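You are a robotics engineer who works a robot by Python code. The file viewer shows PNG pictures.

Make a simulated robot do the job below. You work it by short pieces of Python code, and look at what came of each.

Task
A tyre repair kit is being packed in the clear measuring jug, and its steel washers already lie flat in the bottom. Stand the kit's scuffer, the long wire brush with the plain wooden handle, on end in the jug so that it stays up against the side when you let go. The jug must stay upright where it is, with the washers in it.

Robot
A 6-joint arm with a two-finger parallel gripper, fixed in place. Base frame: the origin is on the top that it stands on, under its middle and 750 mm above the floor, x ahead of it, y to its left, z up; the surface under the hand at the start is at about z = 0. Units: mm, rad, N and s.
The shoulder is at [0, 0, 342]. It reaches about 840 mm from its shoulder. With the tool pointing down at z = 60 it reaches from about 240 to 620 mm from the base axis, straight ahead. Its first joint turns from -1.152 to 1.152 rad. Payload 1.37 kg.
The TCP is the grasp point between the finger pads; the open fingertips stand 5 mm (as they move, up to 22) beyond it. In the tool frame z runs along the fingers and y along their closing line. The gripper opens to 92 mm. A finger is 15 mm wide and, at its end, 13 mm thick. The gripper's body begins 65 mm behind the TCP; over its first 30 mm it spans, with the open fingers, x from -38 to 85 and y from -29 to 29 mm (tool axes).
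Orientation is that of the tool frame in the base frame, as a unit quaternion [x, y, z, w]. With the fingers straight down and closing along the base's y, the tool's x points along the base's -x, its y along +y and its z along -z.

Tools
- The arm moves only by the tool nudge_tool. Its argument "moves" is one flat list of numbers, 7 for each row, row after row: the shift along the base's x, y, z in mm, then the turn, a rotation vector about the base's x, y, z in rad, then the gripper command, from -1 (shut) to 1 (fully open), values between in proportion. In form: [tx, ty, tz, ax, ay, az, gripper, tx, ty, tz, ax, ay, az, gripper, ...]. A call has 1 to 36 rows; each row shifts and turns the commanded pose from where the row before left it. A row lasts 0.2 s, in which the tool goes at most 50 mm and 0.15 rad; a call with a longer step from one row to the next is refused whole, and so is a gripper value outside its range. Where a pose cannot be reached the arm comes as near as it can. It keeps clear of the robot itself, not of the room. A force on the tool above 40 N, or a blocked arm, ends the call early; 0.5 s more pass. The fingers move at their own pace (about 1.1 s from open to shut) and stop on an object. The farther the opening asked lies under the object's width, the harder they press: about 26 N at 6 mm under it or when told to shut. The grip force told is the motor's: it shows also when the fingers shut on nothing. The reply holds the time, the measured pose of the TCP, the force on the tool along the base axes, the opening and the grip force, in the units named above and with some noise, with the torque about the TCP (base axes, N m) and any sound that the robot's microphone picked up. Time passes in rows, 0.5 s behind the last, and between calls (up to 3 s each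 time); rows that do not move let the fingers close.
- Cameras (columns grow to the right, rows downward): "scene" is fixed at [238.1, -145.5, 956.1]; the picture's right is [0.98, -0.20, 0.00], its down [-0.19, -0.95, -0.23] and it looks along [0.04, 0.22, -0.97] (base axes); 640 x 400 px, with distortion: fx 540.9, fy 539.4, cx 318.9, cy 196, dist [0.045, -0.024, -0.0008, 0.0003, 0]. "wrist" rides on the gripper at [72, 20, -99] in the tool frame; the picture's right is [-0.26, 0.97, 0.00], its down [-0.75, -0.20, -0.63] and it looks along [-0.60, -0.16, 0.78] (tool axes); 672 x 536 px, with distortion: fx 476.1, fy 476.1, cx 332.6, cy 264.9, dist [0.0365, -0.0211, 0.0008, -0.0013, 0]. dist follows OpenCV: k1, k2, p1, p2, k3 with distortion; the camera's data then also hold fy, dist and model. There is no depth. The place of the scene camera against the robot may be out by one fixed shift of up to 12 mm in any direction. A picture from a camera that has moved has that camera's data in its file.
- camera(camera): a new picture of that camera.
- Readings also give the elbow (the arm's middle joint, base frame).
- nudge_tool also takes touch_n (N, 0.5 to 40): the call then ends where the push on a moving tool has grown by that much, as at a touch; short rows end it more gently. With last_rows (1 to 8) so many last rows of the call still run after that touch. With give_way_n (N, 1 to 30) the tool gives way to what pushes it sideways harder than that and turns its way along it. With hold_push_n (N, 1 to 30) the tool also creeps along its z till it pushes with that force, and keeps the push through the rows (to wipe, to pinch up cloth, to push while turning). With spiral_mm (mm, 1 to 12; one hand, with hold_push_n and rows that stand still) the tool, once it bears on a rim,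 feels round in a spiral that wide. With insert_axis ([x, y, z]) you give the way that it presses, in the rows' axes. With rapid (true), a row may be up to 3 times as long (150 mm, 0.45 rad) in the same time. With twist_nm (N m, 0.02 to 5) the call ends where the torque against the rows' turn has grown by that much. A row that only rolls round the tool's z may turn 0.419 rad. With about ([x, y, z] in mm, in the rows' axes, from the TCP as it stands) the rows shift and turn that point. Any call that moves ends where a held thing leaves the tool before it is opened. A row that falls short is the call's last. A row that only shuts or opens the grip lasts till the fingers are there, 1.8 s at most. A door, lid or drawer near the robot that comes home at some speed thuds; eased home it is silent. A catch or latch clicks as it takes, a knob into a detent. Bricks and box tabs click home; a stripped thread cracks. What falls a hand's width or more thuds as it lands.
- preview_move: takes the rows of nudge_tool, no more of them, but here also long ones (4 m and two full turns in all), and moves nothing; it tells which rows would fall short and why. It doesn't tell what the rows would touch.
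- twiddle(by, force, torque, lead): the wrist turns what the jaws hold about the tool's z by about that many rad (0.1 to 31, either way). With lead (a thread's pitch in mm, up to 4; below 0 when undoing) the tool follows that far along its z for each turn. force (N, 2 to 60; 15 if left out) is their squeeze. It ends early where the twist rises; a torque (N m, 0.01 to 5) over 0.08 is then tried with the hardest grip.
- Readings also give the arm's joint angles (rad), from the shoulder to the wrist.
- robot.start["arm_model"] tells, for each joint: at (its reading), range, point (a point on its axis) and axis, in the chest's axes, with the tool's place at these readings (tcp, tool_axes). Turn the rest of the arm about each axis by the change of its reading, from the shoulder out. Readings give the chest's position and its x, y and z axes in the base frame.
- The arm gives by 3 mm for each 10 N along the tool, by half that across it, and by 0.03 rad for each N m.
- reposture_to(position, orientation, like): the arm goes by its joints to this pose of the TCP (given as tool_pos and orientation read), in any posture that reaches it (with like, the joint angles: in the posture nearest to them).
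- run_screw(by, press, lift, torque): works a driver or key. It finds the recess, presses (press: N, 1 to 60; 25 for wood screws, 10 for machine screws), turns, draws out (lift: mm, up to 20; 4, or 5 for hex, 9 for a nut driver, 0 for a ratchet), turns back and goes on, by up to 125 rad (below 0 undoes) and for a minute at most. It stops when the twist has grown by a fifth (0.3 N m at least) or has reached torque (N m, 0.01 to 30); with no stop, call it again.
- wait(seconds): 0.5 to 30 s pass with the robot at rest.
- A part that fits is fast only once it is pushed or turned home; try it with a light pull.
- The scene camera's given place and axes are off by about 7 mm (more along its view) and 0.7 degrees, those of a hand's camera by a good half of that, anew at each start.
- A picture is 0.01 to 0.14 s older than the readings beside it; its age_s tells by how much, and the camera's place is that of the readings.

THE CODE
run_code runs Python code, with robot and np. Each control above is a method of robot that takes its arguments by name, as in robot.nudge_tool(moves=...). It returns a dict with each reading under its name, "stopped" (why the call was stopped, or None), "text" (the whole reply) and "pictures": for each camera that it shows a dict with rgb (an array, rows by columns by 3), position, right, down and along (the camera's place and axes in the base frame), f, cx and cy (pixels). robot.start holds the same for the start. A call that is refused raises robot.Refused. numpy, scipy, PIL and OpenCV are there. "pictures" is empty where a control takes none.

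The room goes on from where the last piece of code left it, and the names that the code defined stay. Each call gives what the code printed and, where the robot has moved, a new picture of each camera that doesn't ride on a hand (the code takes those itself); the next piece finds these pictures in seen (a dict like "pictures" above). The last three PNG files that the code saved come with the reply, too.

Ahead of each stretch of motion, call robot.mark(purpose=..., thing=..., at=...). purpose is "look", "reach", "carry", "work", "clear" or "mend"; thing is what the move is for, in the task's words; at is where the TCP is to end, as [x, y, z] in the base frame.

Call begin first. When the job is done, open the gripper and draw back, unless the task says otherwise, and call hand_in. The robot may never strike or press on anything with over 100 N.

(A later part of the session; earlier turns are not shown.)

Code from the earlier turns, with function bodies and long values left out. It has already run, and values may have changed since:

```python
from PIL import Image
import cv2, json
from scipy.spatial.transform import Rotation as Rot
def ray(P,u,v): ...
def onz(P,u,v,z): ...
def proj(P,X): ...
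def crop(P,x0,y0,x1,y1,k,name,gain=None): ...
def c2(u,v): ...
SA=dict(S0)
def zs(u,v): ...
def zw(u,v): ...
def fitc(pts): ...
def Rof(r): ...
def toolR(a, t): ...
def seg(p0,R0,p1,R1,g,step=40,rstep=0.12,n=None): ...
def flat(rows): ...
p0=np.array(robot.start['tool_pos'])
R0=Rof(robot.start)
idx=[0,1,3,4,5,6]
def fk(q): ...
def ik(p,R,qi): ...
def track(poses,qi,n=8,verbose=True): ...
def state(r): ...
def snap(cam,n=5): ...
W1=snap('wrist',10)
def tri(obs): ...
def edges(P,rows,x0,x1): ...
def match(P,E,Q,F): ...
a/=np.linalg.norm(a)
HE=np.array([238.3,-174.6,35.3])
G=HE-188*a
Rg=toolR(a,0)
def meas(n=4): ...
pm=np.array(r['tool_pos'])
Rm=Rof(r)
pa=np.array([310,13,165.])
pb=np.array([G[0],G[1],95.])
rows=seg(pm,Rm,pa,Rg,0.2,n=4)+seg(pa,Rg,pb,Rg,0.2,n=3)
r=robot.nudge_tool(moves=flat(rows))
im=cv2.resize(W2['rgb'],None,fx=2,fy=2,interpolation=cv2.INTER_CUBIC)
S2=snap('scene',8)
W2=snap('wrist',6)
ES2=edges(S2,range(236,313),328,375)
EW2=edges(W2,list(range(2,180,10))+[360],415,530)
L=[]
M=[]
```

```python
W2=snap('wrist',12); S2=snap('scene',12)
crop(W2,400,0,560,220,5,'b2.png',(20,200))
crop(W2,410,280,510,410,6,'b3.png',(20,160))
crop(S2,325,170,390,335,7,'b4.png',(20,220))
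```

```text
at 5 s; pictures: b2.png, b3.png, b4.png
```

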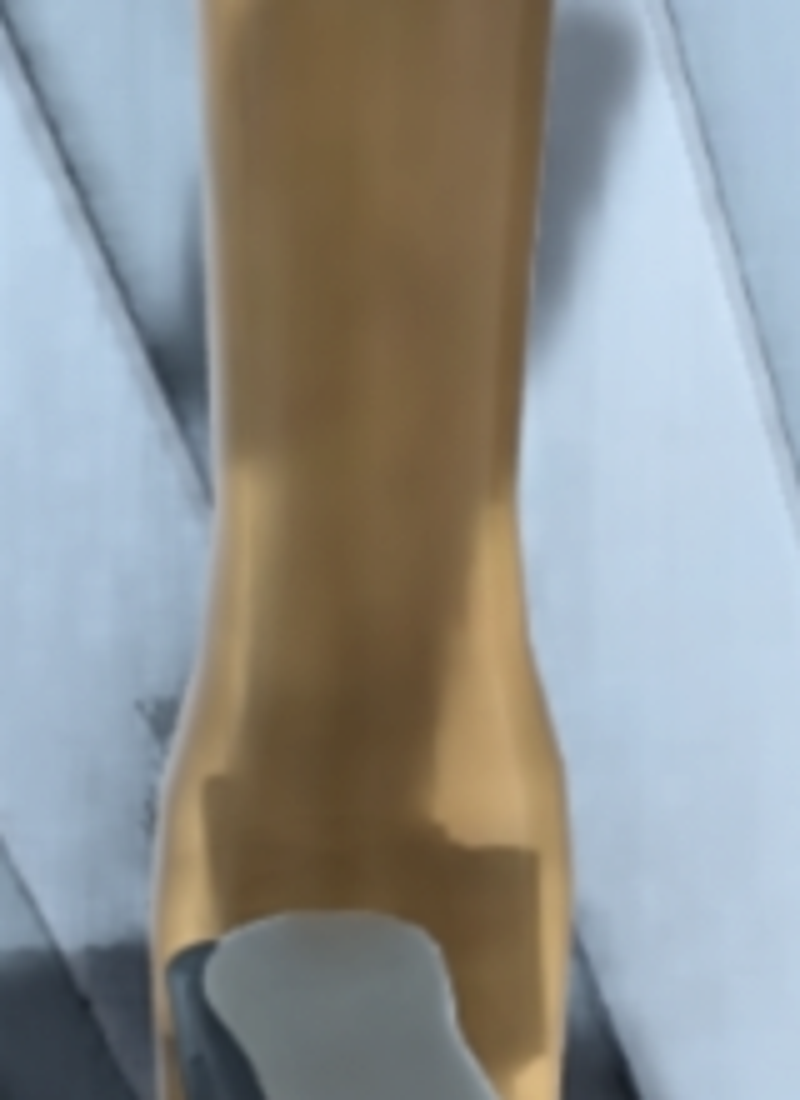

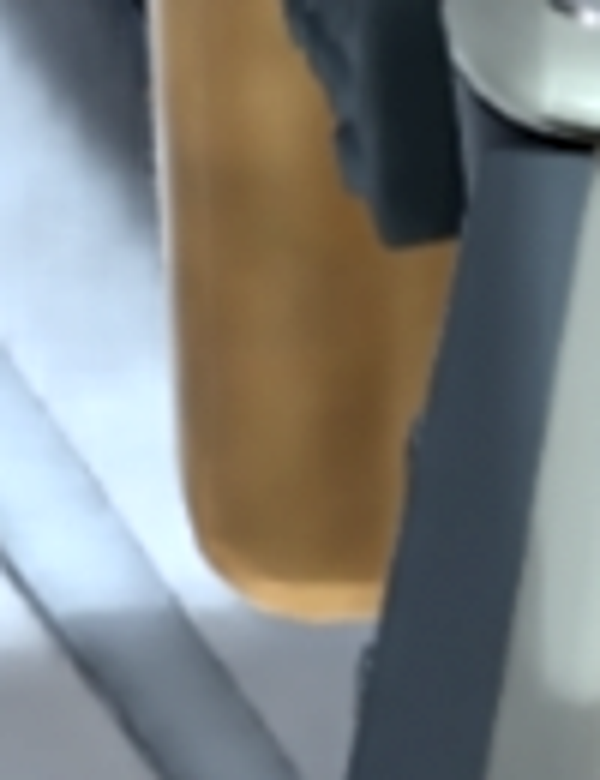

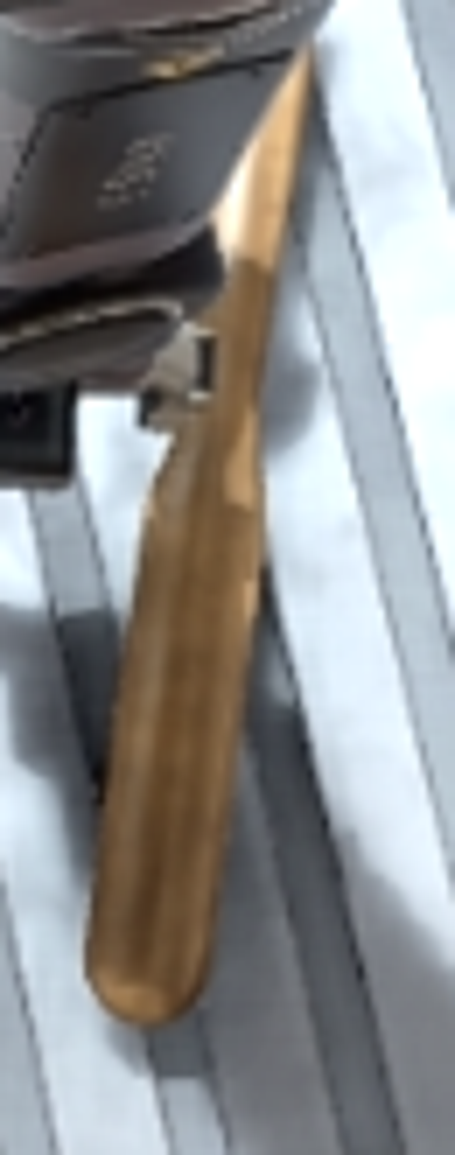

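```python
k=8
im=cv2.resize(np.clip(SA['rgb'][0:150,480:640]*1.5,0,255).astype(np.uint8),None,fx=k,fy=k,interpolation=cv2.INTER_CUBIC)
M0=R0.as_matrix()
for t_,c in [((0,0,0),(255,0,0)),((72,20,-99),(0,255,0)),((85,29,-65),(255,255,0)),((85,-29,-65),(255,255,0)),((-38,29,-65),(255,255,0)),((-38,-29,-65),(255,255,0)),((85,29,-95),(0,255,255)),((85,-29,-95),(0,255,255))]:
    u,v=proj(SA,p0+M0@np.array(t_))[0]; print(t_,u,v); cv2.circle(im,(int((u-480+.5)*k),int((v+.5)*k)),5,c,-1)
Image.fromarray(im).save('h0.png')
JC=np.array([464.5,46.2,0])
for n,p,z in [('bar near edge at rim',(335,330),143),('bar far edge at rim',(415,235),143),('outer near',(165,195),135),('outer far',(255,128),135),('inner corner',(228,245),130),('low tip',(140,372),50),('low tip',(140,372),70)]:
    X=onz(SA,*zs(*p),z); d=X-JC; print(n,X.round(0),'r',np.hypot(*d[:2]).round(0),'az',np.degrees(np.arctan2(d[1],d[0])).round(0))
```

```text
(0, 0, 0) 508.7187891210363 81.45043039284819
(72, 20, -99) 460.9270582056164 26.87975222334586
(85, 29, -65) 435.6297057560844 40.27692944651713
(85, -29, -65) 450.95801742919457 97.02508044402157
(-38, 29, -65) 563.6920608071657 15.689525211963854
(-38, -29, -65) 582.187507845784 71.55605007153002
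(85, 29, -95) 442.8043513960121 22.95353161849286
(85, -29, -95) 459.2680235957953 82.88605847188816
bar near edge at rim [418.  84. 143.] r 60.0 az 141.0
bar far edge at rim [435.  98. 143.] r 60.0 az 119.0
outer near [396. 117. 135.] r 99.0 az 134.0
outer far [414. 126. 135.] r 94.0 az 122.0
inner corner [405. 107. 130.] r 85.0 az 134.0
low tip [399. 110.  50.] r 91.0 az 136.0
low tip [396. 104.  70.] r 90.0 az 140.0
at 5 s; pictures: h0.png
```

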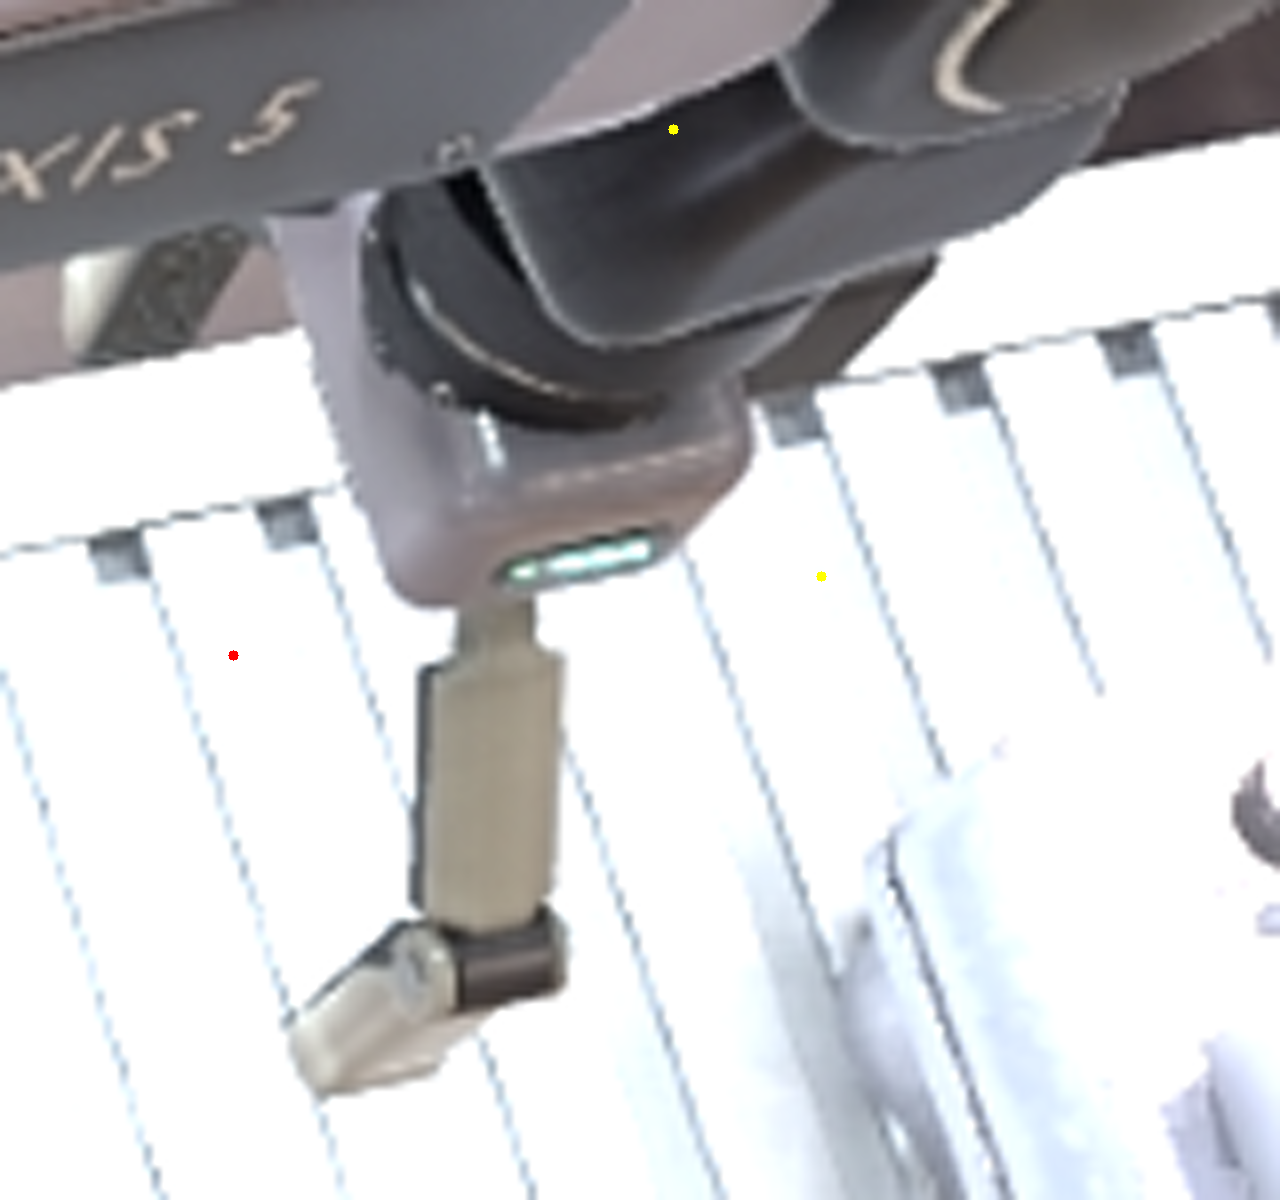

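```python
a=np.array([-0.335,-0.942,0]); a/=np.linalg.norm(a); lat=np.array([-a[1],a[0],0]); print(lat)
HE=np.array([281.5,-146,30.]); G=HE-190*a+1*lat; print(G)
T=np.radians(-18); Rg=toolR(a,T)
pm=np.array(r['tool_pos']); Rm=Rof(r); qn=np.array(r['joint angles'])[idx]
pre=G-70*Rg.as_matrix()[:,2]; print(pre)
way=[(pm,Rm),([305,10,107],toolR(a*.5+.5*np.array([-.25,-.968,0]),0)),([324,11,115],toolR(a,0)),([333,11,117],toolR(a,np.radians(-2.5))),([337,11,113],toolR(a,np.radians(-7))),([339,11,105],toolR(a,np.radians(-13))),(pre,Rg)]
Lf=np.radians(28)
Re=toolR(a,T-(np.pi/2-Lf))
_=track(way+[(G,Rg),(G+[-10,-10,100],Rg),([400,70,350],Re),([480,85,350],Re),([480,90,185],Re)],qn)
rows=[]
for (pa,Ra),(pb,Rb) in zip(way[:-1],way[1:]): rows+=seg(pa,Ra,pb,Rb,0.1,n=1)
print(robot.preview_move(moves=flat(rows))['text'])
```

```text
[ 0.94219364 -0.33506886  0.        ]
[346.10527775  32.68172287  30.        ]
[338.85733963  12.30095358  96.57395614]
    [305  10 107] [-0.03  0.76  2.36 -0.    0.03  1.9 ] 0.0 
    [324  11 115] [-0.03  0.74  2.29 -0.    0.11  1.95] 0.0 
    [333  11 117] [-0.01  0.74  2.27  0.34  0.12  1.58] 0.0 
    [337  11 113] [0.03 0.75 2.27 0.99 0.14 0.89] 0.0 
    [339  11 105] [0.09 0.79 2.28 1.5  0.22 0.33] 0.0 
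    [339.  12.  97.] [0.14 0.83 2.29 1.69 0.31 0.09] 0.0 
    [346.  33.  30.] [ 0.07  1.04  2.2   2.09  0.35 -0.27] 0.0 
    [336.  23. 130.] [0.11 0.72 2.32 1.48 0.31 0.34] 0.0 
    [400  70 350] [0.32 0.55 2.18 1.52 1.4  0.41] 0.0 
    [480  85 350] [0.22 0.67 1.89 1.57 1.36 0.59] 0.0 
    [480  90 185] [0.21 1.08 1.83 1.65 1.37 0.24] 0.0 
every row is in reach
at 5 s; pictures: scene
```

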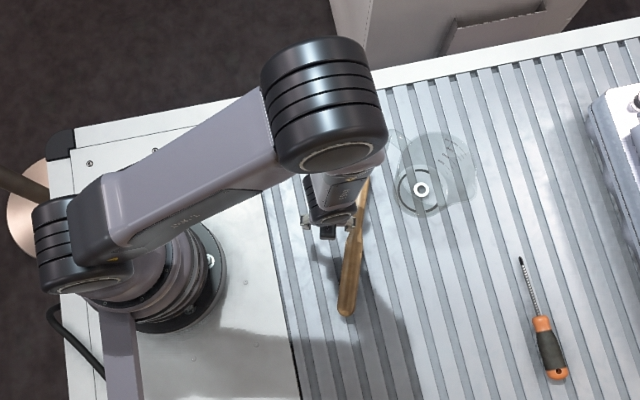

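```python
robot.mark(purpose='reach',thing='scuffer (wire brush) handle',at=[round(float(x)) for x in G])
r=robot.nudge_tool(moves=flat(rows)); print(r['text'])
W3=snap('wrist',8); S3=snap('scene',8)
im=cv2.resize(W3['rgb'],None,fx=2,fy=2,interpolation=cv2.INTER_CUBIC)
for s_ in range(0,272,20):
    u,v=proj(W3,HE+lat-s_*a)[0]; cv2.circle(im,(int(u*2+.5),int(v*2+.5)),3,(255,0,0),-1)
Image.fromarray(im).save('w3.png')
```

```text
clock: 6.4
tool_pos: [339.2, 11.8, 95.8]
orientation: [0.806, 0.571, 0.127, -0.089]
force: [-0.5, 0.2, 0.2]
moment: [0.0, 0.0, 0.0]
gripper_width: 50.5
gripper_force: 0.0
joint angles: [0.14, 0.829, 0.0, 2.288, 1.696, 0.309, 0.075]
elbow: [281.8, -40.0, 561.9]
joints allow a turn about the tool's z of: [2.967, -2.967]
chest position: [-0.8, 0.2, 341.6]
chest axes: [[1.0, 0.0, 0.0], [0.0, 1.0, 0.0], [0.0, 0.0, 1.0]]
at 6 s; pictures: scene, w3.png
```

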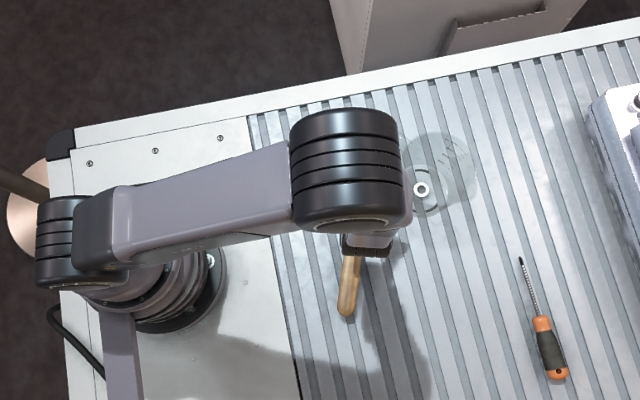

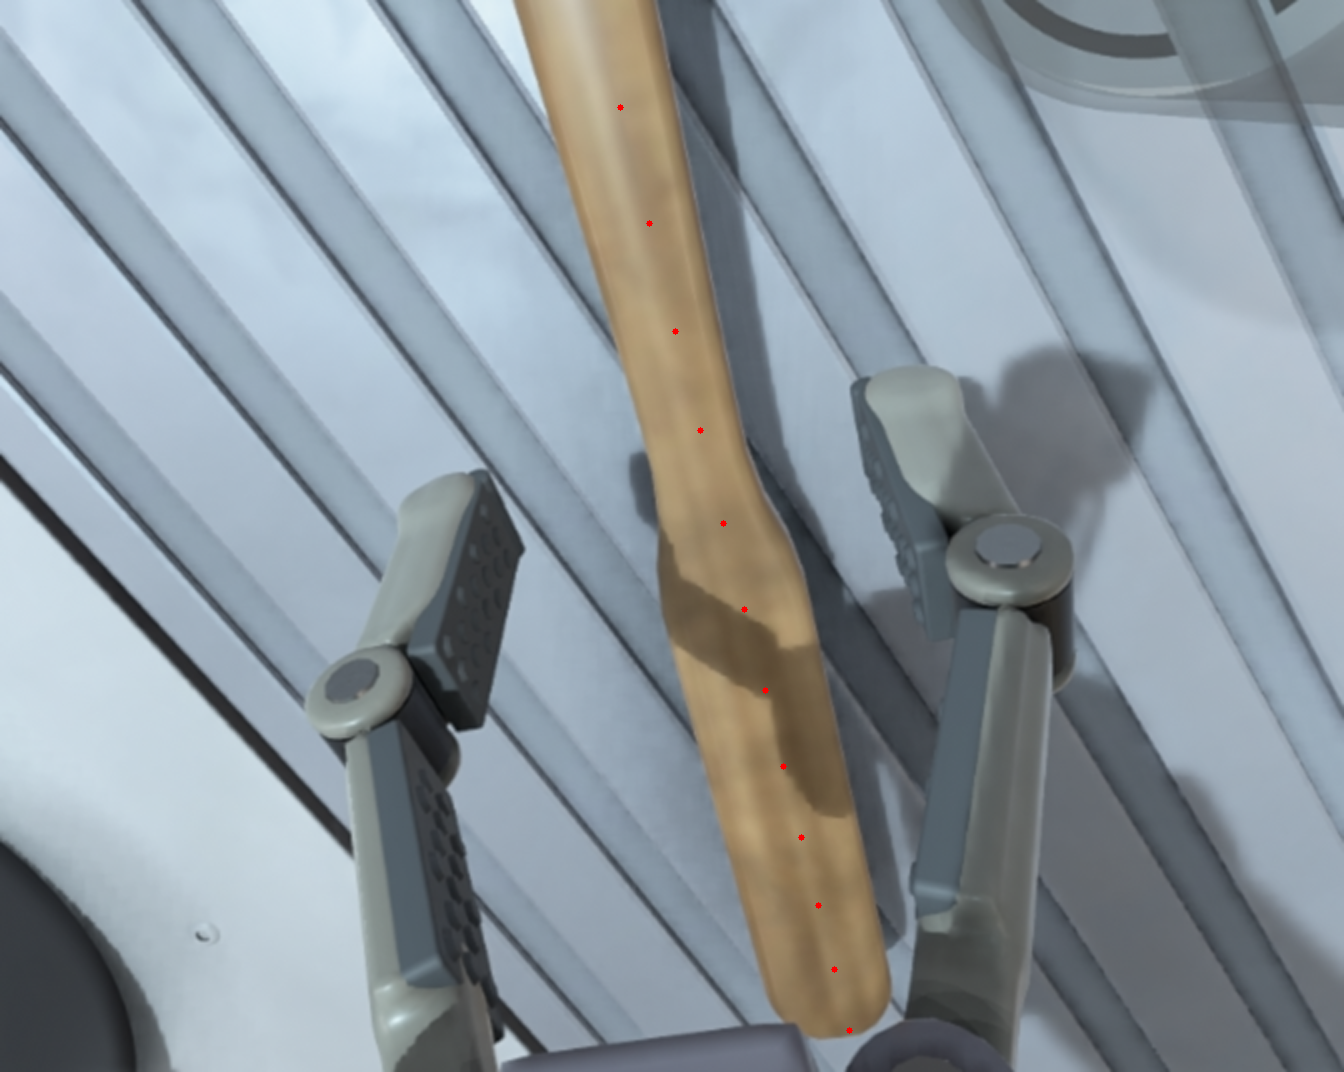

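```python
EW3=edges(W3,range(2,490,2),240,460); EW2=edges(W2,range(2,180,2),415,530)
_=match(W2,EW2[::5],W3,EW3)
print('head end',tri([(W2,464,384),(W3,420,519)]))
for z in (20,25,30):
    pts=np.array([(onz(W3,e0,v,z)+onz(W3,e1,v,z))/2 for v,e0,e1 in EW3 if v<280 or v>340])
    c=pts.mean(0); d=np.linalg.svd(pts-c)[2][0]; print(z,c.round(1),d.round(3),'lat off at G',round((c+d*((G-c)@d)-G)@lat,1))
```

```text
2.0 [344.   29.5  36.8] 0.02 w 20.0
12.0 [343.1  27.   36.8] 0.06 w 19.9
22.0 [342.2  24.5  37. ] 0.02 w 19.7
32.0 [341.3  21.9  37.2] 0.03 w 19.5
42.0 [340.3  19.2  37. ] 0.04 w 19.3
52.0 [339.3  16.3  36.5] 0.04 w 19.2
62.0 [338.3  13.4  36.2] 0.11 w 19.1
72.0 [337.2  10.4  36.2] 0.05 w 18.9
82.0 [336.1   7.4  36.2] 0.09 w 18.8
92.0 [335.    4.3  36. ] 0.08 w 18.9
102.0 [333.8   1.1  36. ] 0.1 w 19.2
112.0 [332.8  -2.4  35.5] 0.07 w 20.0
122.0 [331.6  -5.8  35.5] 0.09 w 21.0
132.0 [330.4  -9.5  35. ] 0.02 w 22.4
142.0 [329.2 -13.7  33.8] 0.09 w 24.7
152.0 [328.  -17.4  33.8] 0.05 w 27.1
162.0 [326.4 -21.1  33.8] 0.08 w 28.8
172.0 [325.  -24.7  34.2] 0.04 w 29.7
head end (array([ 277.1, -150.8,   28. ]), [1.0, 1.0])
20 [326.8 -12.6  20. ] [-0.339 -0.941  0.   ] lat off at G -2.8
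25 [327.9 -11.2  25. ] [-0.339 -0.941 -0.   ] lat off at G -2.2
30 [329.1  -9.8  30. ] [-0.339 -0.941 -0.   ] lat off at G -1.7
at 6 s; pictures: none, as the robot has not moved
```

```python
a=np.array([-0.339,-0.941,0]); a/=np.linalg.norm(a); lat=np.array([-a[1],a[0],0])
G=np.array([345.0,32.3,36.5]); Rg=toolR(a,T)
pm=np.array(r['tool_pos']); Rm=Rof(r)
d=G-pm; rv=(Rg*Rm.inv()).as_rotvec()
rows=[list(d*f)+list(rv*f)+[0.1] for f in (0.3,0.33,0.25,0.12)]
r=robot.nudge_tool(moves=flat(rows)); state(r)
W4=snap('wrist',2)
E=edges(W4,range(20,200,30),150,520)
offs=[((onz(W4,e0,v,36.5)+onz(W4,e1,v,36.5))/2-np.array(r['tool_pos']))@lat for v,e0,e1 in E]; print(np.round(offs,1))
if len(offs)>3 and np.abs(offs).max()<4 and r['stopped'] is None:
    r=robot.nudge_tool(moves=[0,0,0,0,0,0,-1]); print(r['text'])
W5=snap('wrist',6)
Image.fromarray(np.hstack([W4['rgb'],W5['rgb']])).save('w5.png')
```

```text
{'clock': 7.6, 'tool_pos': [343.4, 32.0, 38.3], 'orientation': [0.809, 0.567, 0.127, -0.089], 'force': [-0.9, -0.5, 0.0], 'moment': [0.02, 0.0, 0.01], 'gripper_width': 50.5, 'gripper_force': 0.1, 'joint angles': [0.075, 1.016, 0.0, 2.22, 2.096, 0.349, -0.267], 'stopped': None}
[1.5 1.5 1.6 1.5 1.6 1.6]
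clock: 8.5
tool_pos: [343.4, 32.3, 36.6]
orientation: [0.809, 0.567, 0.127, -0.089]
force: [0.1, 0.5, 0.6]
mean force: [-0.07, 0.15, 0.15]
moment: [0.02, 0.03, 0.0]
gripper_width: 20.0
gripper_force: 25.8
joint angles: [0.075, 1.018, 0.0, 2.218, 2.1, 0.351, -0.271]
elbow: [319.2, -22.8, 505.1]
joints allow a turn about the tool's z of: [3.316, -2.618]
chest position: [-0.8, 0.2, 341.6]
chest axes: [[1.0, 0.0, 0.0], [0.0, 1.0, 0.0], [0.0, 0.0, 1.0]]
at 9 s; pictures: scene, w5.png
```

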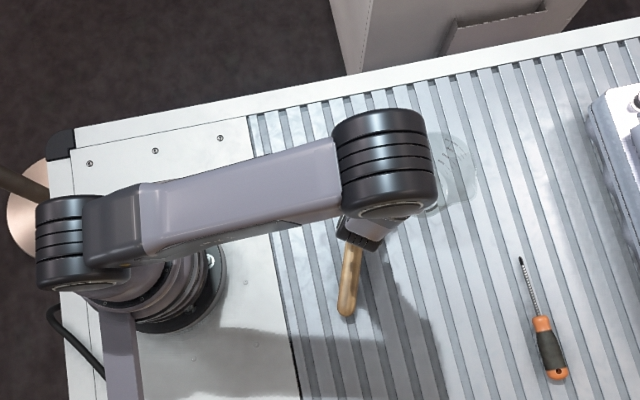

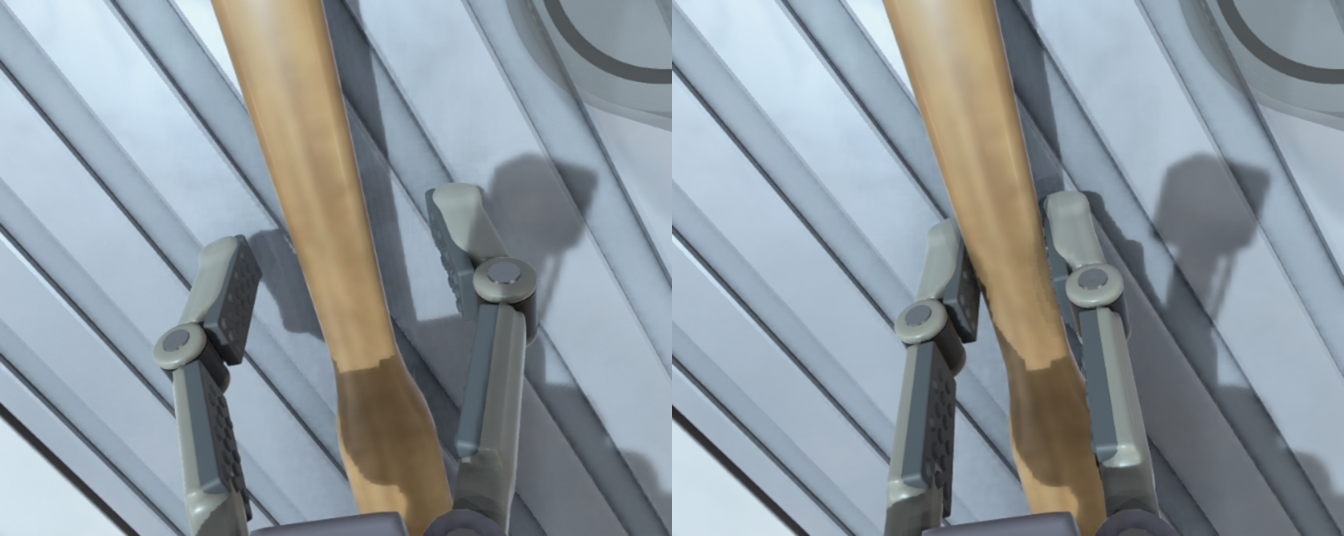

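```python
PG=np.array(r['tool_pos']); RG_=Rof(r)
a_old=np.array([-0.25,-0.968,0]); lo=np.array([-a_old[1],a_old[0],0]); HEo=np.array([238.3,-174.6,35.3])
for u,v in [(105+400/6,120+205/6),(105+412/6,120+490/6),(105+405/6,120+700/6),(105+405/6,120+960/6)]:
    X=onz(W1,u,v,0); print('W1 bristle',X.round(1),'s',round(-(X-HEo)@a_old,1),'lat',round((X-HEo)@lo,1))
for z in (28,33,38): print('head end',z,onz(W3,420,519,z).round(1),onz(W2,464,384,z).round(1),onz(S2,325+150/7-.43,170+1026/7-.43,z).round(1))
HE=np.array([280,-146,33.5])
X=onz(W2,400+140/5-.4,705/5-.4,0); print('W2 bristle s',-(X-HE)@a,'lat',(X-HE)@lat)
print('grip s',-(PG-HE)@a)
fl=[(155,50),(190,160),(250,240),(335,290),(420,303),(556,258),(694,100),(725,10)]
for z in (3,6,10): print('floor disc',z,fitc([onz(W1,295+u/4-.375,v/4-.375,z) for u,v in fl]))
crop(W5,500,0,672,150,6,'j5.png',(60,220))
crop(W1,140,130,200,300,6,'b1.png',(20,130))
```

```text
W1 bristle [277.2 -56.9  -0. ] s 123.6 lat 8.3
W1 bristle [ 266.7 -102.1    0. ] s 77.3 lat 9.4
W1 bristle [ 255.6 -139.7    0. ] s 38.1 lat 8.0
W1 bristle [ 241.4 -192.7    0. ] s -16.8 lat 7.5
head end 28 [ 278.1 -149.6   28. ] [ 276.4 -152.2   28. ] [ 284.2 -146.3   28. ]
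head end 33 [ 280.6 -144.4   33. ] [ 277.7 -145.4   33. ] [ 283.9 -146.3   33. ]
head end 38 [ 283.1 -139.2   38. ] [ 279.1 -138.6   38. ] [ 283.7 -146.3   38. ]
W2 bristle s 128.49930560961755 lat -10.354199702740669
grip s 189.23486761348045
floor disc 3 (array([465.2,  46.2]), np.float64(48.2), np.float64(0.4))
floor disc 6 (array([464.9,  46.8]), np.float64(47.8), np.float64(0.3))
floor disc 10 (array([464.4,  47.5]), np.float64(47.3), np.float64(0.3))
at 9 s; pictures: j5.png, b1.png
```

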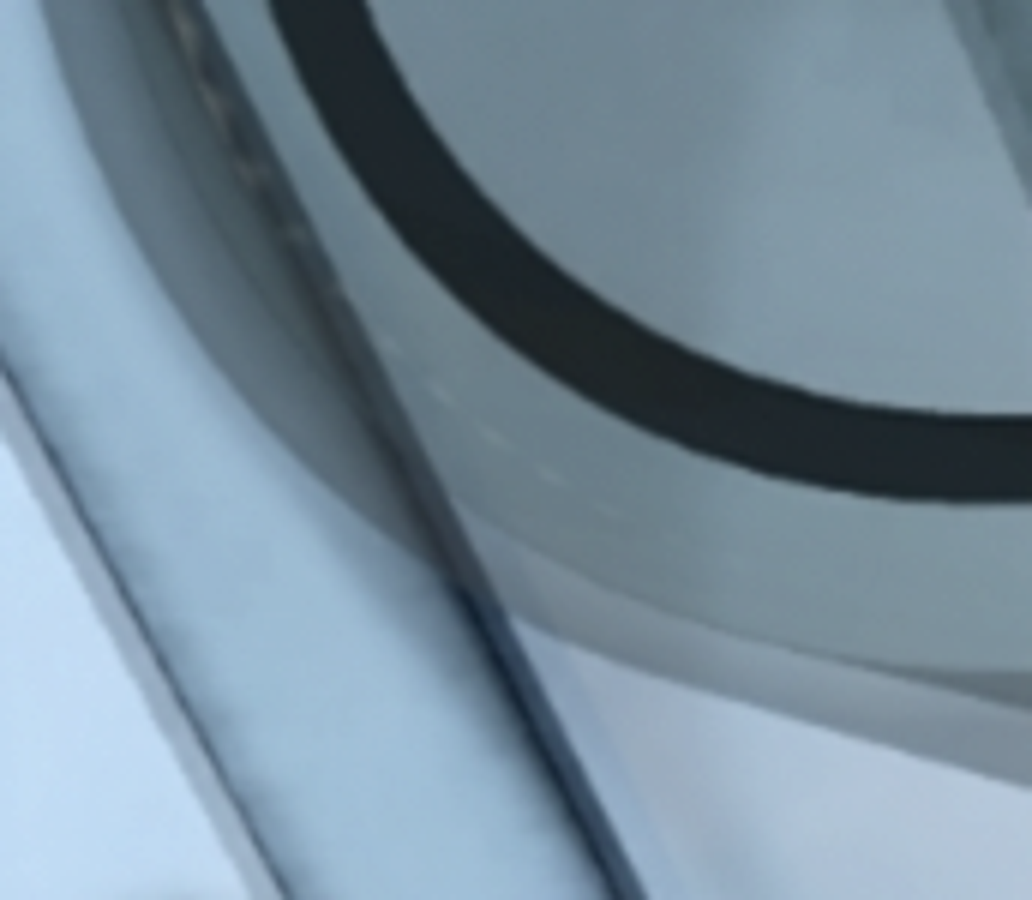

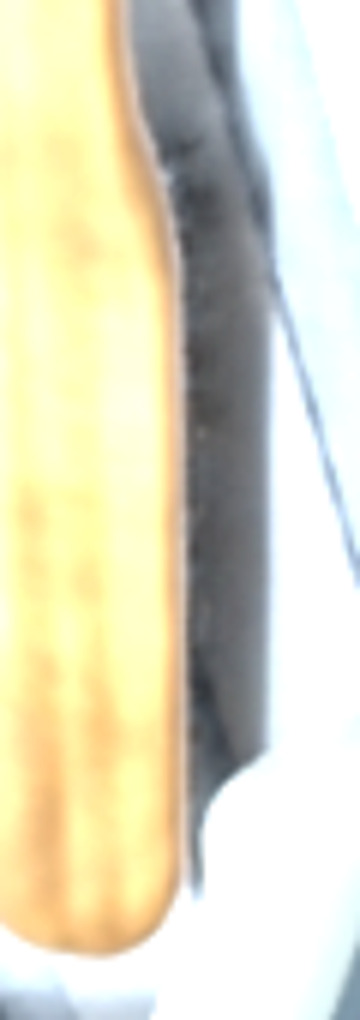

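```python
u_=-a; up=np.array([0,0,1.])
def bp(s,h,l=0):  # brush point in the tool frame
    X=np.array([HE[0],HE[1],0])+s*u_+h*up+l*lat
    X=X-lat*((np.array([HE[0],HE[1],0])-PG)@lat)
    return RG_.inv().apply(X-PG)
FOOT=bp(10,0)
def RL(L):  # hand's orientation for a lean L from upright
    R=Rot.from_rotvec(lat*np.radians(90-L))*RG_
    if R.apply(bp(0,36))[2]>0: R=Rot.from_rotvec(-lat*np.radians(90-L))*RG_
    return R
def pose(rf,zf,L):
    R=RL(L); return JC+rf*u_+zf*up-R.apply(FOOT),R
Ppre,Rpre=pose(2,178,22); Pend,Rend=pose(-6,8.6,29.5)
print(Ppre,Pend,Rend.as_matrix().round(2))
from scipy.interpolate import CubicSpline
kn=np.array([0,1,2,3,4.]); 
pts=np.array([PG,PG+[-7,-11,60],[343,24,215],[400,45,345],Ppre]); Ls=np.array([90,90,62,32,22.])
tk=np.array([0,3,7,11,15.])
from scipy.interpolate import PchipInterpolator as PC
ts=np.r_[np.arange(0,16)]; 
fp=PC(np.r_[-1,tk,16],np.vstack([pts[0],pts,pts[-1]])); fl_=PC(np.r_[-1,tk,16],np.r_[Ls[0],Ls,Ls[-1]])
way=[(fp(t),RL(float(fl_(t)))) for t in ts]
rows=[]
for (pa,Ra),(pb,Rb) in zip(way[:-1],way[1:]): rows+=seg(pa,Ra,pb,Rb,-1,step=49,rstep=0.148)
print(len(rows)); 
for p_,R_ in way:
    B=np.array([p_+R_.apply(bp(*x)) for x in [(0,36),(10,0),(127,0),(272,36)]])
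    print(p_.round(0),'foot r,z',np.hypot(*(B[1]-JC)[:2]).round(0),B[1][2].round(0),'upper bristle',np.hypot(*(B[2]-JC)[:2]).round(0),B[2][2].round(0),'hend',B[3].round(0))
_=track([way[0],way[3],way[7],way[11],way[15],(Pend,Rend)],np.array(r['joint angles'])[idx])
print(robot.preview_move(moves=flat(rows))['text'])
```

```text
[476.43298967  79.32372649 357.89427675] [481.58367614  93.62105972 182.62079024] [[ 0.07  0.94  0.33]
 [ 0.19 -0.34  0.92]
 [ 0.98 -0.   -0.2 ]]
17
[343.  32.  37.] foot r,z 258.0 -0.0 upper bristle 160.0 -0.0 hend [371. 110.  36.]
[342.  29.  47.] foot r,z 261.0 10.0 upper bristle 163.0 10.0 hend [370. 107.  46.]
[338.  24.  71.] foot r,z 267.0 34.0 upper bristle 168.0 34.0 hend [366. 102.  70.]
[336.  21.  97.] foot r,z 270.0 60.0 upper bristle 171.0 60.0 hend [364.  99.  96.]
[337.  21. 123.] foot r,z 268.0 77.0 upper bristle 169.0 83.0 hend [365.  99. 126.]
[338.  22. 152.] foot r,z 260.0 84.0 upper bristle 163.0 105.0 hend [366.  99. 166.]
[340.  23. 184.] foot r,z 246.0 89.0 upper bristle 155.0 128.0 hend [367.  96. 211.]
[343.  24. 215.] foot r,z 229.0 99.0 upper bristle 146.0 153.0 hend [368.  93. 253.]
[351.  27. 252.] foot r,z 206.0 117.0 upper bristle 132.0 185.0 hend [373.  90. 300.]
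[365.  32. 293.] foot r,z 173.0 140.0 upper bristle 111.0 223.0 hend [385.  88. 350.]
[382.  38. 327.] foot r,z 137.0 163.0 upper bristle 87.0 256.0 hend [400.  86. 393.]
[400.  45. 345.] foot r,z 106.0 174.0 upper bristle 65.0 273.0 hend [415.  87. 415.]
[421.  54. 350.] foot r,z 74.0 175.0 upper bristle 44.0 278.0 hend [435.  91. 423.]
[446.  65. 354.] foot r,z 39.0 177.0 upper bristle 30.0 282.0 hend [458.  99. 429.]
[468.  75. 357.] foot r,z 10.0 178.0 upper bristle 38.0 285.0 hend [479. 106. 433.]
[476.  79. 358.] foot r,z 2.0 178.0 upper bristle 46.0 286.0 hend [487. 109. 434.]
    [336.  21.  97.] [0.11 0.83 2.3  1.76 0.31 0.05] 0.0 
    [343.  24. 215.] [0.35 0.6  2.33 1.38 0.82 0.28] 0.0 
    [400.  45. 345.] [0.37 0.54 2.15 1.44 1.36 0.46] 0.0 
    [476.  79. 358.] [0.24 0.69 1.91 1.62 1.46 0.54] 0.0 
    [482.  94. 183.] [0.2  1.07 1.83 1.66 1.34 0.25] 0.0 
every row is in reach
at 9 s; pictures: scene
```

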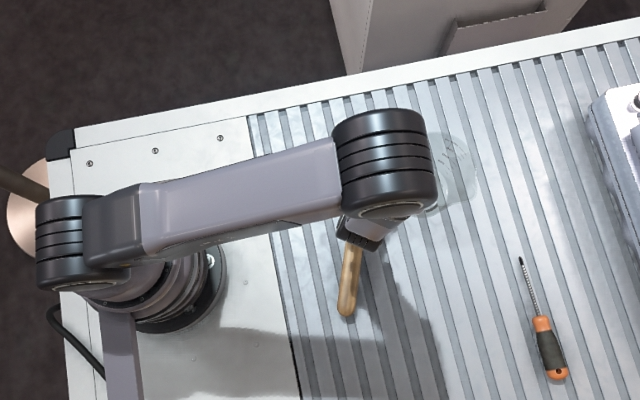

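```python
way=[(fp(t),RL(float(fl_(t)))) for t in np.linspace(0,15,19)]
rows=[]
for (pa,Ra),(pb,Rb) in zip(way[:-1],way[1:]): rows+=seg(pa,Ra,pb,Rb,-1,step=49,rstep=0.148)
print(len(rows))
robot.mark(purpose='carry',thing='scuffer, head down into the measuring jug',at=[round(float(x)) for x in Pend])
r=robot.nudge_tool(moves=flat(rows)); print(r['text'])
W6=snap('wrist',8); S6=snap('scene',8)
Image.fromarray(np.hstack([W5['rgb'],W6['rgb']])).save('w6.png')
crop(S6,330,100,530,260,6,'s6.png')
```

```text
18
clock: 12.4
tool_pos: [476.5, 79.6, 357.2]
orientation: [0.601, 0.418, 0.557, -0.392]
force: [-0.4, 0.6, -1.1]
moment: [0.0, -0.02, 0.03]
gripper_width: 20.0
gripper_force: 26.0
joint angles: [0.244, 0.696, 0.0, 1.913, 1.625, 1.459, 0.539]
elbow: [247.1, -63.6, 596.4]
joints allow a turn about the tool's z of: [2.443, -3.491]
chest position: [-0.8, 0.2, 341.6]
chest axes: [[1.0, 0.0, 0.0], [0.0, 1.0, 0.0], [0.0, 0.0, 1.0]]
at 12 s; pictures: scene, w6.png, s6.png
```

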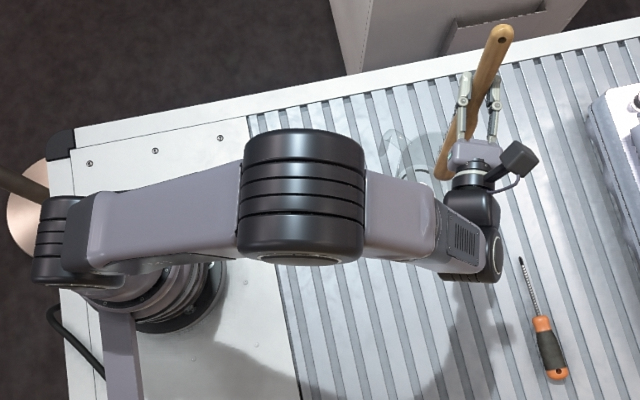

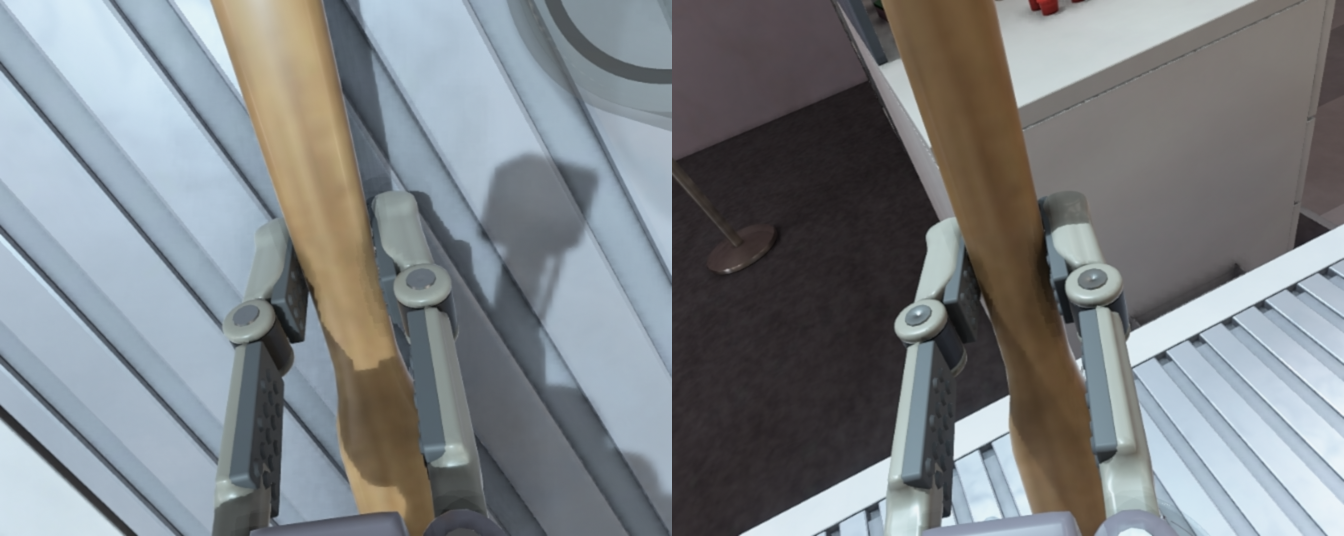

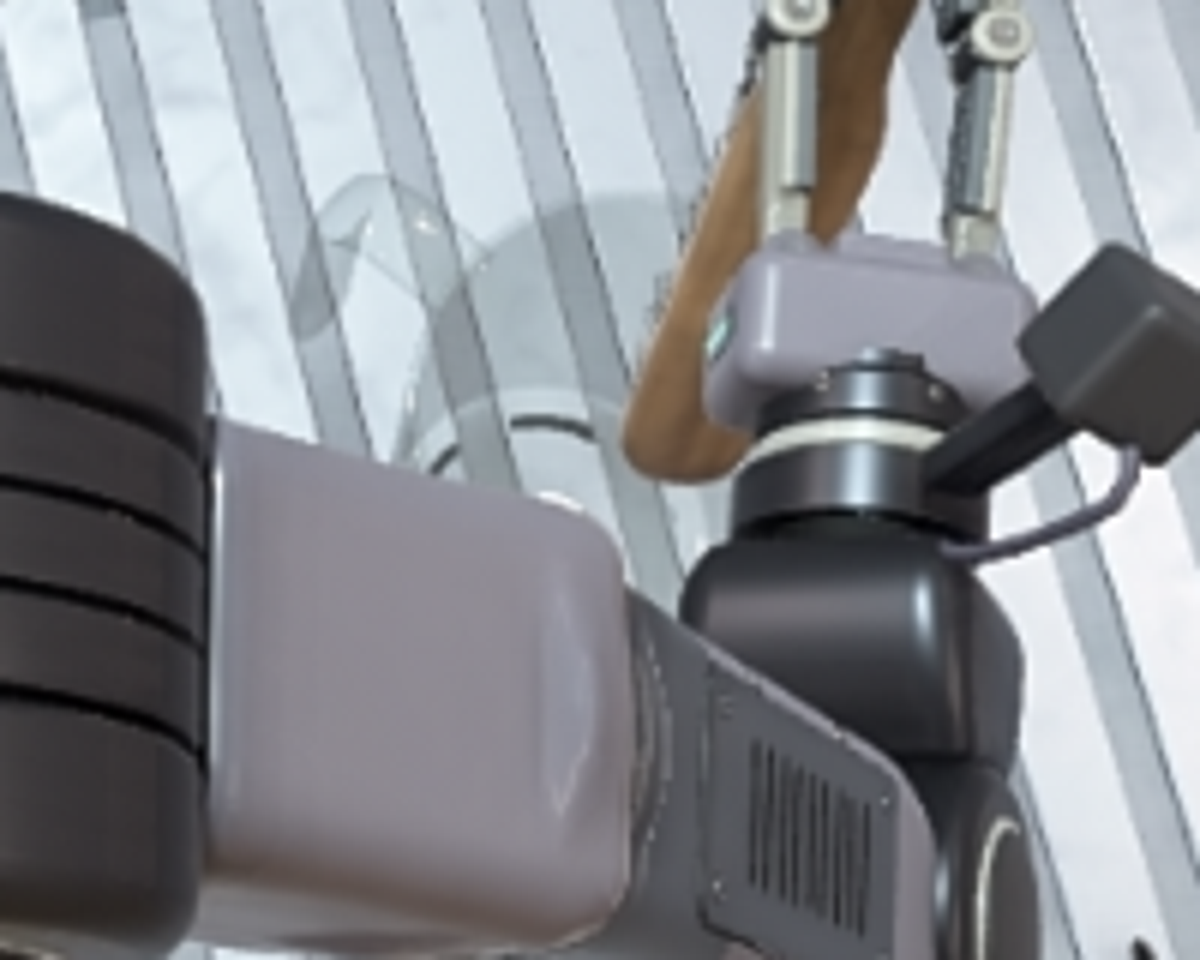

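```python
pm=np.array(r['tool_pos']); Rm=Rof(r)
def overlay(P,box,k,name,pm=None,Rm=None):
    x0,y0,x1,y1=box
    im=cv2.resize(P['rgb'][y0:y1,x0:x1].astype(np.uint8),None,fx=k,fy=k,interpolation=cv2.INTER_CUBIC)
    def dot(X,c):
        for u,v in proj(P,X): cv2.circle(im,(int((u-x0+.5)*k),int((v-y0+.5)*k)),2,c,-1)
    th=np.linspace(0,2*np.pi,40)
    for rr,z in ((39,0),(60.5,146)): dot(np.c_[JC[0]+rr*np.cos(th),JC[1]+rr*np.sin(th),z+0*th],(0,160,0))
    if pm is not None:
        dot([pm+Rm.apply(bp(s,0,l)) for s in np.linspace(10,127,10) for l in (-11,11)],(0,0,255))
        dot([pm+Rm.apply(bp(s,35,l)) for s,l in [(0,0),(4,10),(4,-10),(15,15),(15,-15),(60,15),(60,-15),(120,15),(120,-15),(272,0),(261,0)]],(255,0,0))
    Image.fromarray(im).save(name)
overlay(S6,(370,10,530,220),6,'o6.png',pm,Rm)
print('jug diff',np.abs(S6['rgb'][125:170,375:430].astype(float)-SA['rgb'][125:170,375:430]).mean())
e5=edges(W5,range(10,200,40),150,400); e6=edges(W6,range(10,200,40),200,375); print(e5.round(1),e6.round(1))
```

```text
jug diff 0.8049326599326599
[[ 10.  213.4 323.6]
 [ 50.  227.  332.4]
 [ 90.  240.7 341.3]
 [130.  254.1 349.3]
 [170.  267.6 357.5]] [[ 50.  226.4 331.4]
 [ 90.  240.7 340.2]
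 [130.  254.6 349.3]
 [170.  267.9 357.9]]
at 12 s; pictures: o6.png
```

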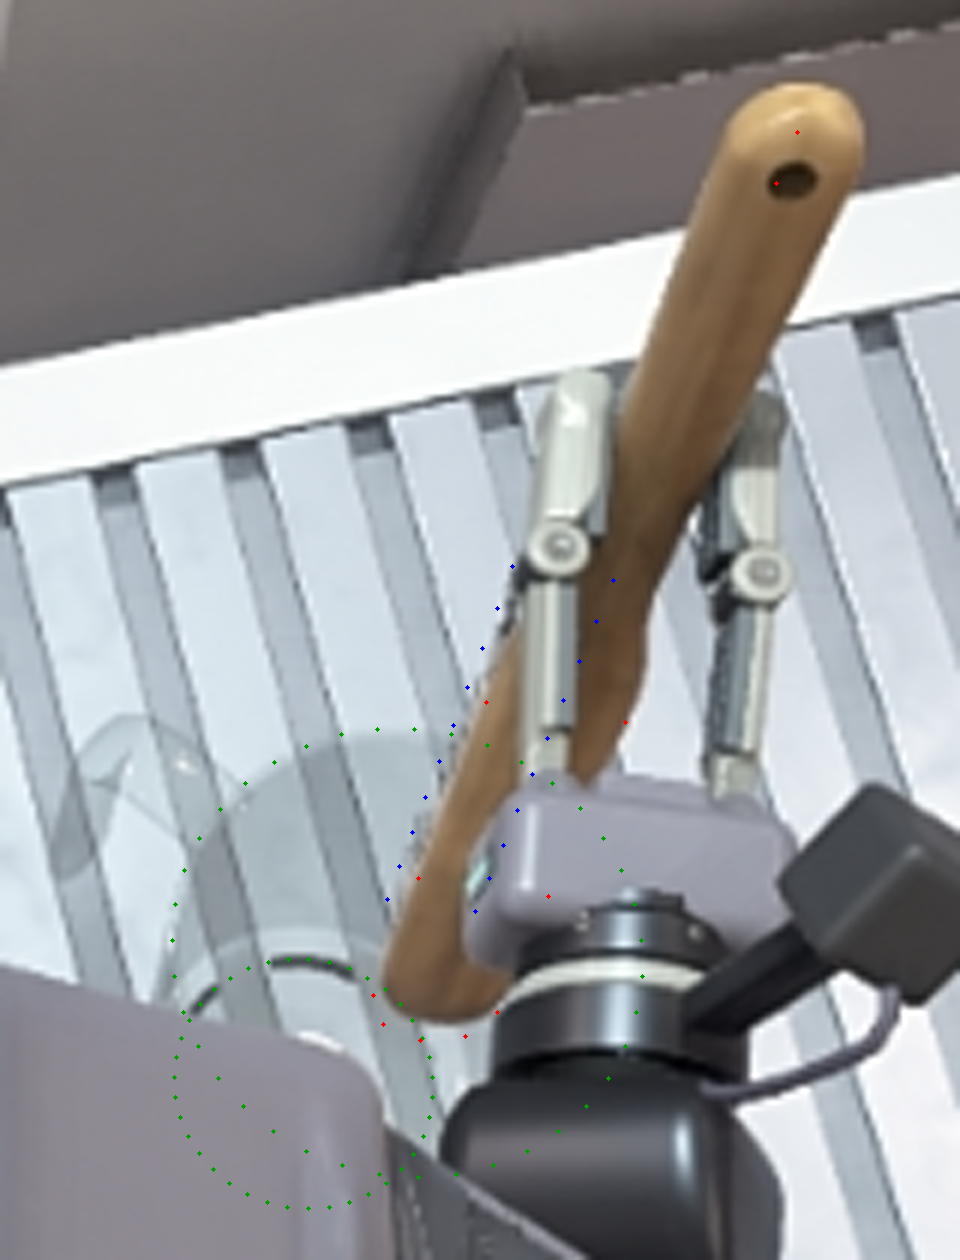

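```python
keys=[(1.5,165,22),(0.5,138,22.3),(-0.8,106,23),(-2.2,76,24),(-3.6,50,25.2),(-4.8,32,26.5),(-5.5,24,27.3)]
way=[(pm,Rm)]+[pose(*k) for k in keys]
rows=[]
for (pa,Ra),(pb,Rb) in zip(way[:-1],way[1:]): rows+=seg(pa,Ra,pb,Rb,-1,n=1)
r=robot.nudge_tool(moves=flat(rows)); print(r['text'])
def footnow(r):
    p_=np.array(r['tool_pos']); R_=Rof(r); F=p_+R_.apply(FOOT)-JC; U=p_+R_.apply(bp(127,0))-JC; d=R_.apply(bp(127,0)-FOOT)
    print('foot r %.1f lat %.1f z %.1f | upper r %.1f lat %.1f z %.1f | lean %.1f'%(F@u_,F@lat,F[2],U@u_,U@lat,U[2],np.degrees(np.arccos(d[2]/np.linalg.norm(d)))))
footnow(r)
if r['stopped'] is None and r['force'][2]<0.5:
    way=[(np.array(r['tool_pos']),Rof(r))]+[pose(*k) for k in [(-5.8,19,28.2),(-6,15,29),(-6,12,29.3),(-6,9.5,29.3),(-6,7,29.3),(-6,4.5,29.3),(-6,2,29.3),(-6,0,29.3)]]
    rows=[]
    for (pa,Ra),(pb,Rb) in zip(way[:-1],way[1:]): rows+=seg(pa,Ra,pb,Rb,-1,n=1)
    r=robot.nudge_tool(moves=flat(rows),touch_n=1.5); print(r['text']); footnow(r)
W7=snap('wrist',8); S7=snap('scene',8)
overlay(W7,(0,0,672,536),2,'w7.png')
overlay(S7,(360,60,530,240),6,'o7.png',np.array(r['tool_pos']),Rof(r))
```

```text
clock: 14.2
tool_pos: [480.6, 86.5, 198.9]
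orientation: [0.621, 0.439, 0.532, -0.373]
force: [-0.5, 0.5, -1.6]
moment: [0.03, 0.0, 0.01]
gripper_width: 20.0
gripper_force: 26.0
joint angles: [0.223, 1.047, 0.0, 1.838, 1.648, 1.388, 0.255]
elbow: [319.0, -72.6, 495.1]
joints allow a turn about the tool's z of: [2.618, -3.142]
chest position: [-0.8, 0.2, 341.6]
chest axes: [[1.0, 0.0, 0.0], [0.0, 1.0, 0.0], [0.0, 0.0, 1.0]]
foot r -4.8 lat 2.7 z 22.4 | upper r 47.9 lat 1.9 z 126.8 | lean 26.8
clock: 16.2
tool_pos: [480.7, 92.8, 182.0]
orientation: [0.635, 0.444, 0.517, -0.364]
force: [-0.9, 0.4, -0.5]
moment: [0.02, 0.01, 0.0]
gripper_width: 20.0
gripper_force: 25.6
joint angles: [0.201, 1.072, 0.0, 1.833, 1.667, 1.342, 0.243]
elbow: [322.3, -68.7, 491.2]
joints allow a turn about the tool's z of: [2.618, -3.142]
chest position: [-0.8, 0.2, 341.6]
chest axes: [[1.0, 0.0, 0.0], [0.0, 1.0, 0.0], [0.0, 0.0, 1.0]]
stopped in row 7: the force on the tool changed by as much as was asked; the commanded pose now lies on the row's line, as far along as the tool got
foot r -6.8 lat -0.8 z 7.9 | upper r 50.7 lat -0.6 z 109.8 | lean 29.4
at 16 s; pictures: scene, w7.png, o7.png
```

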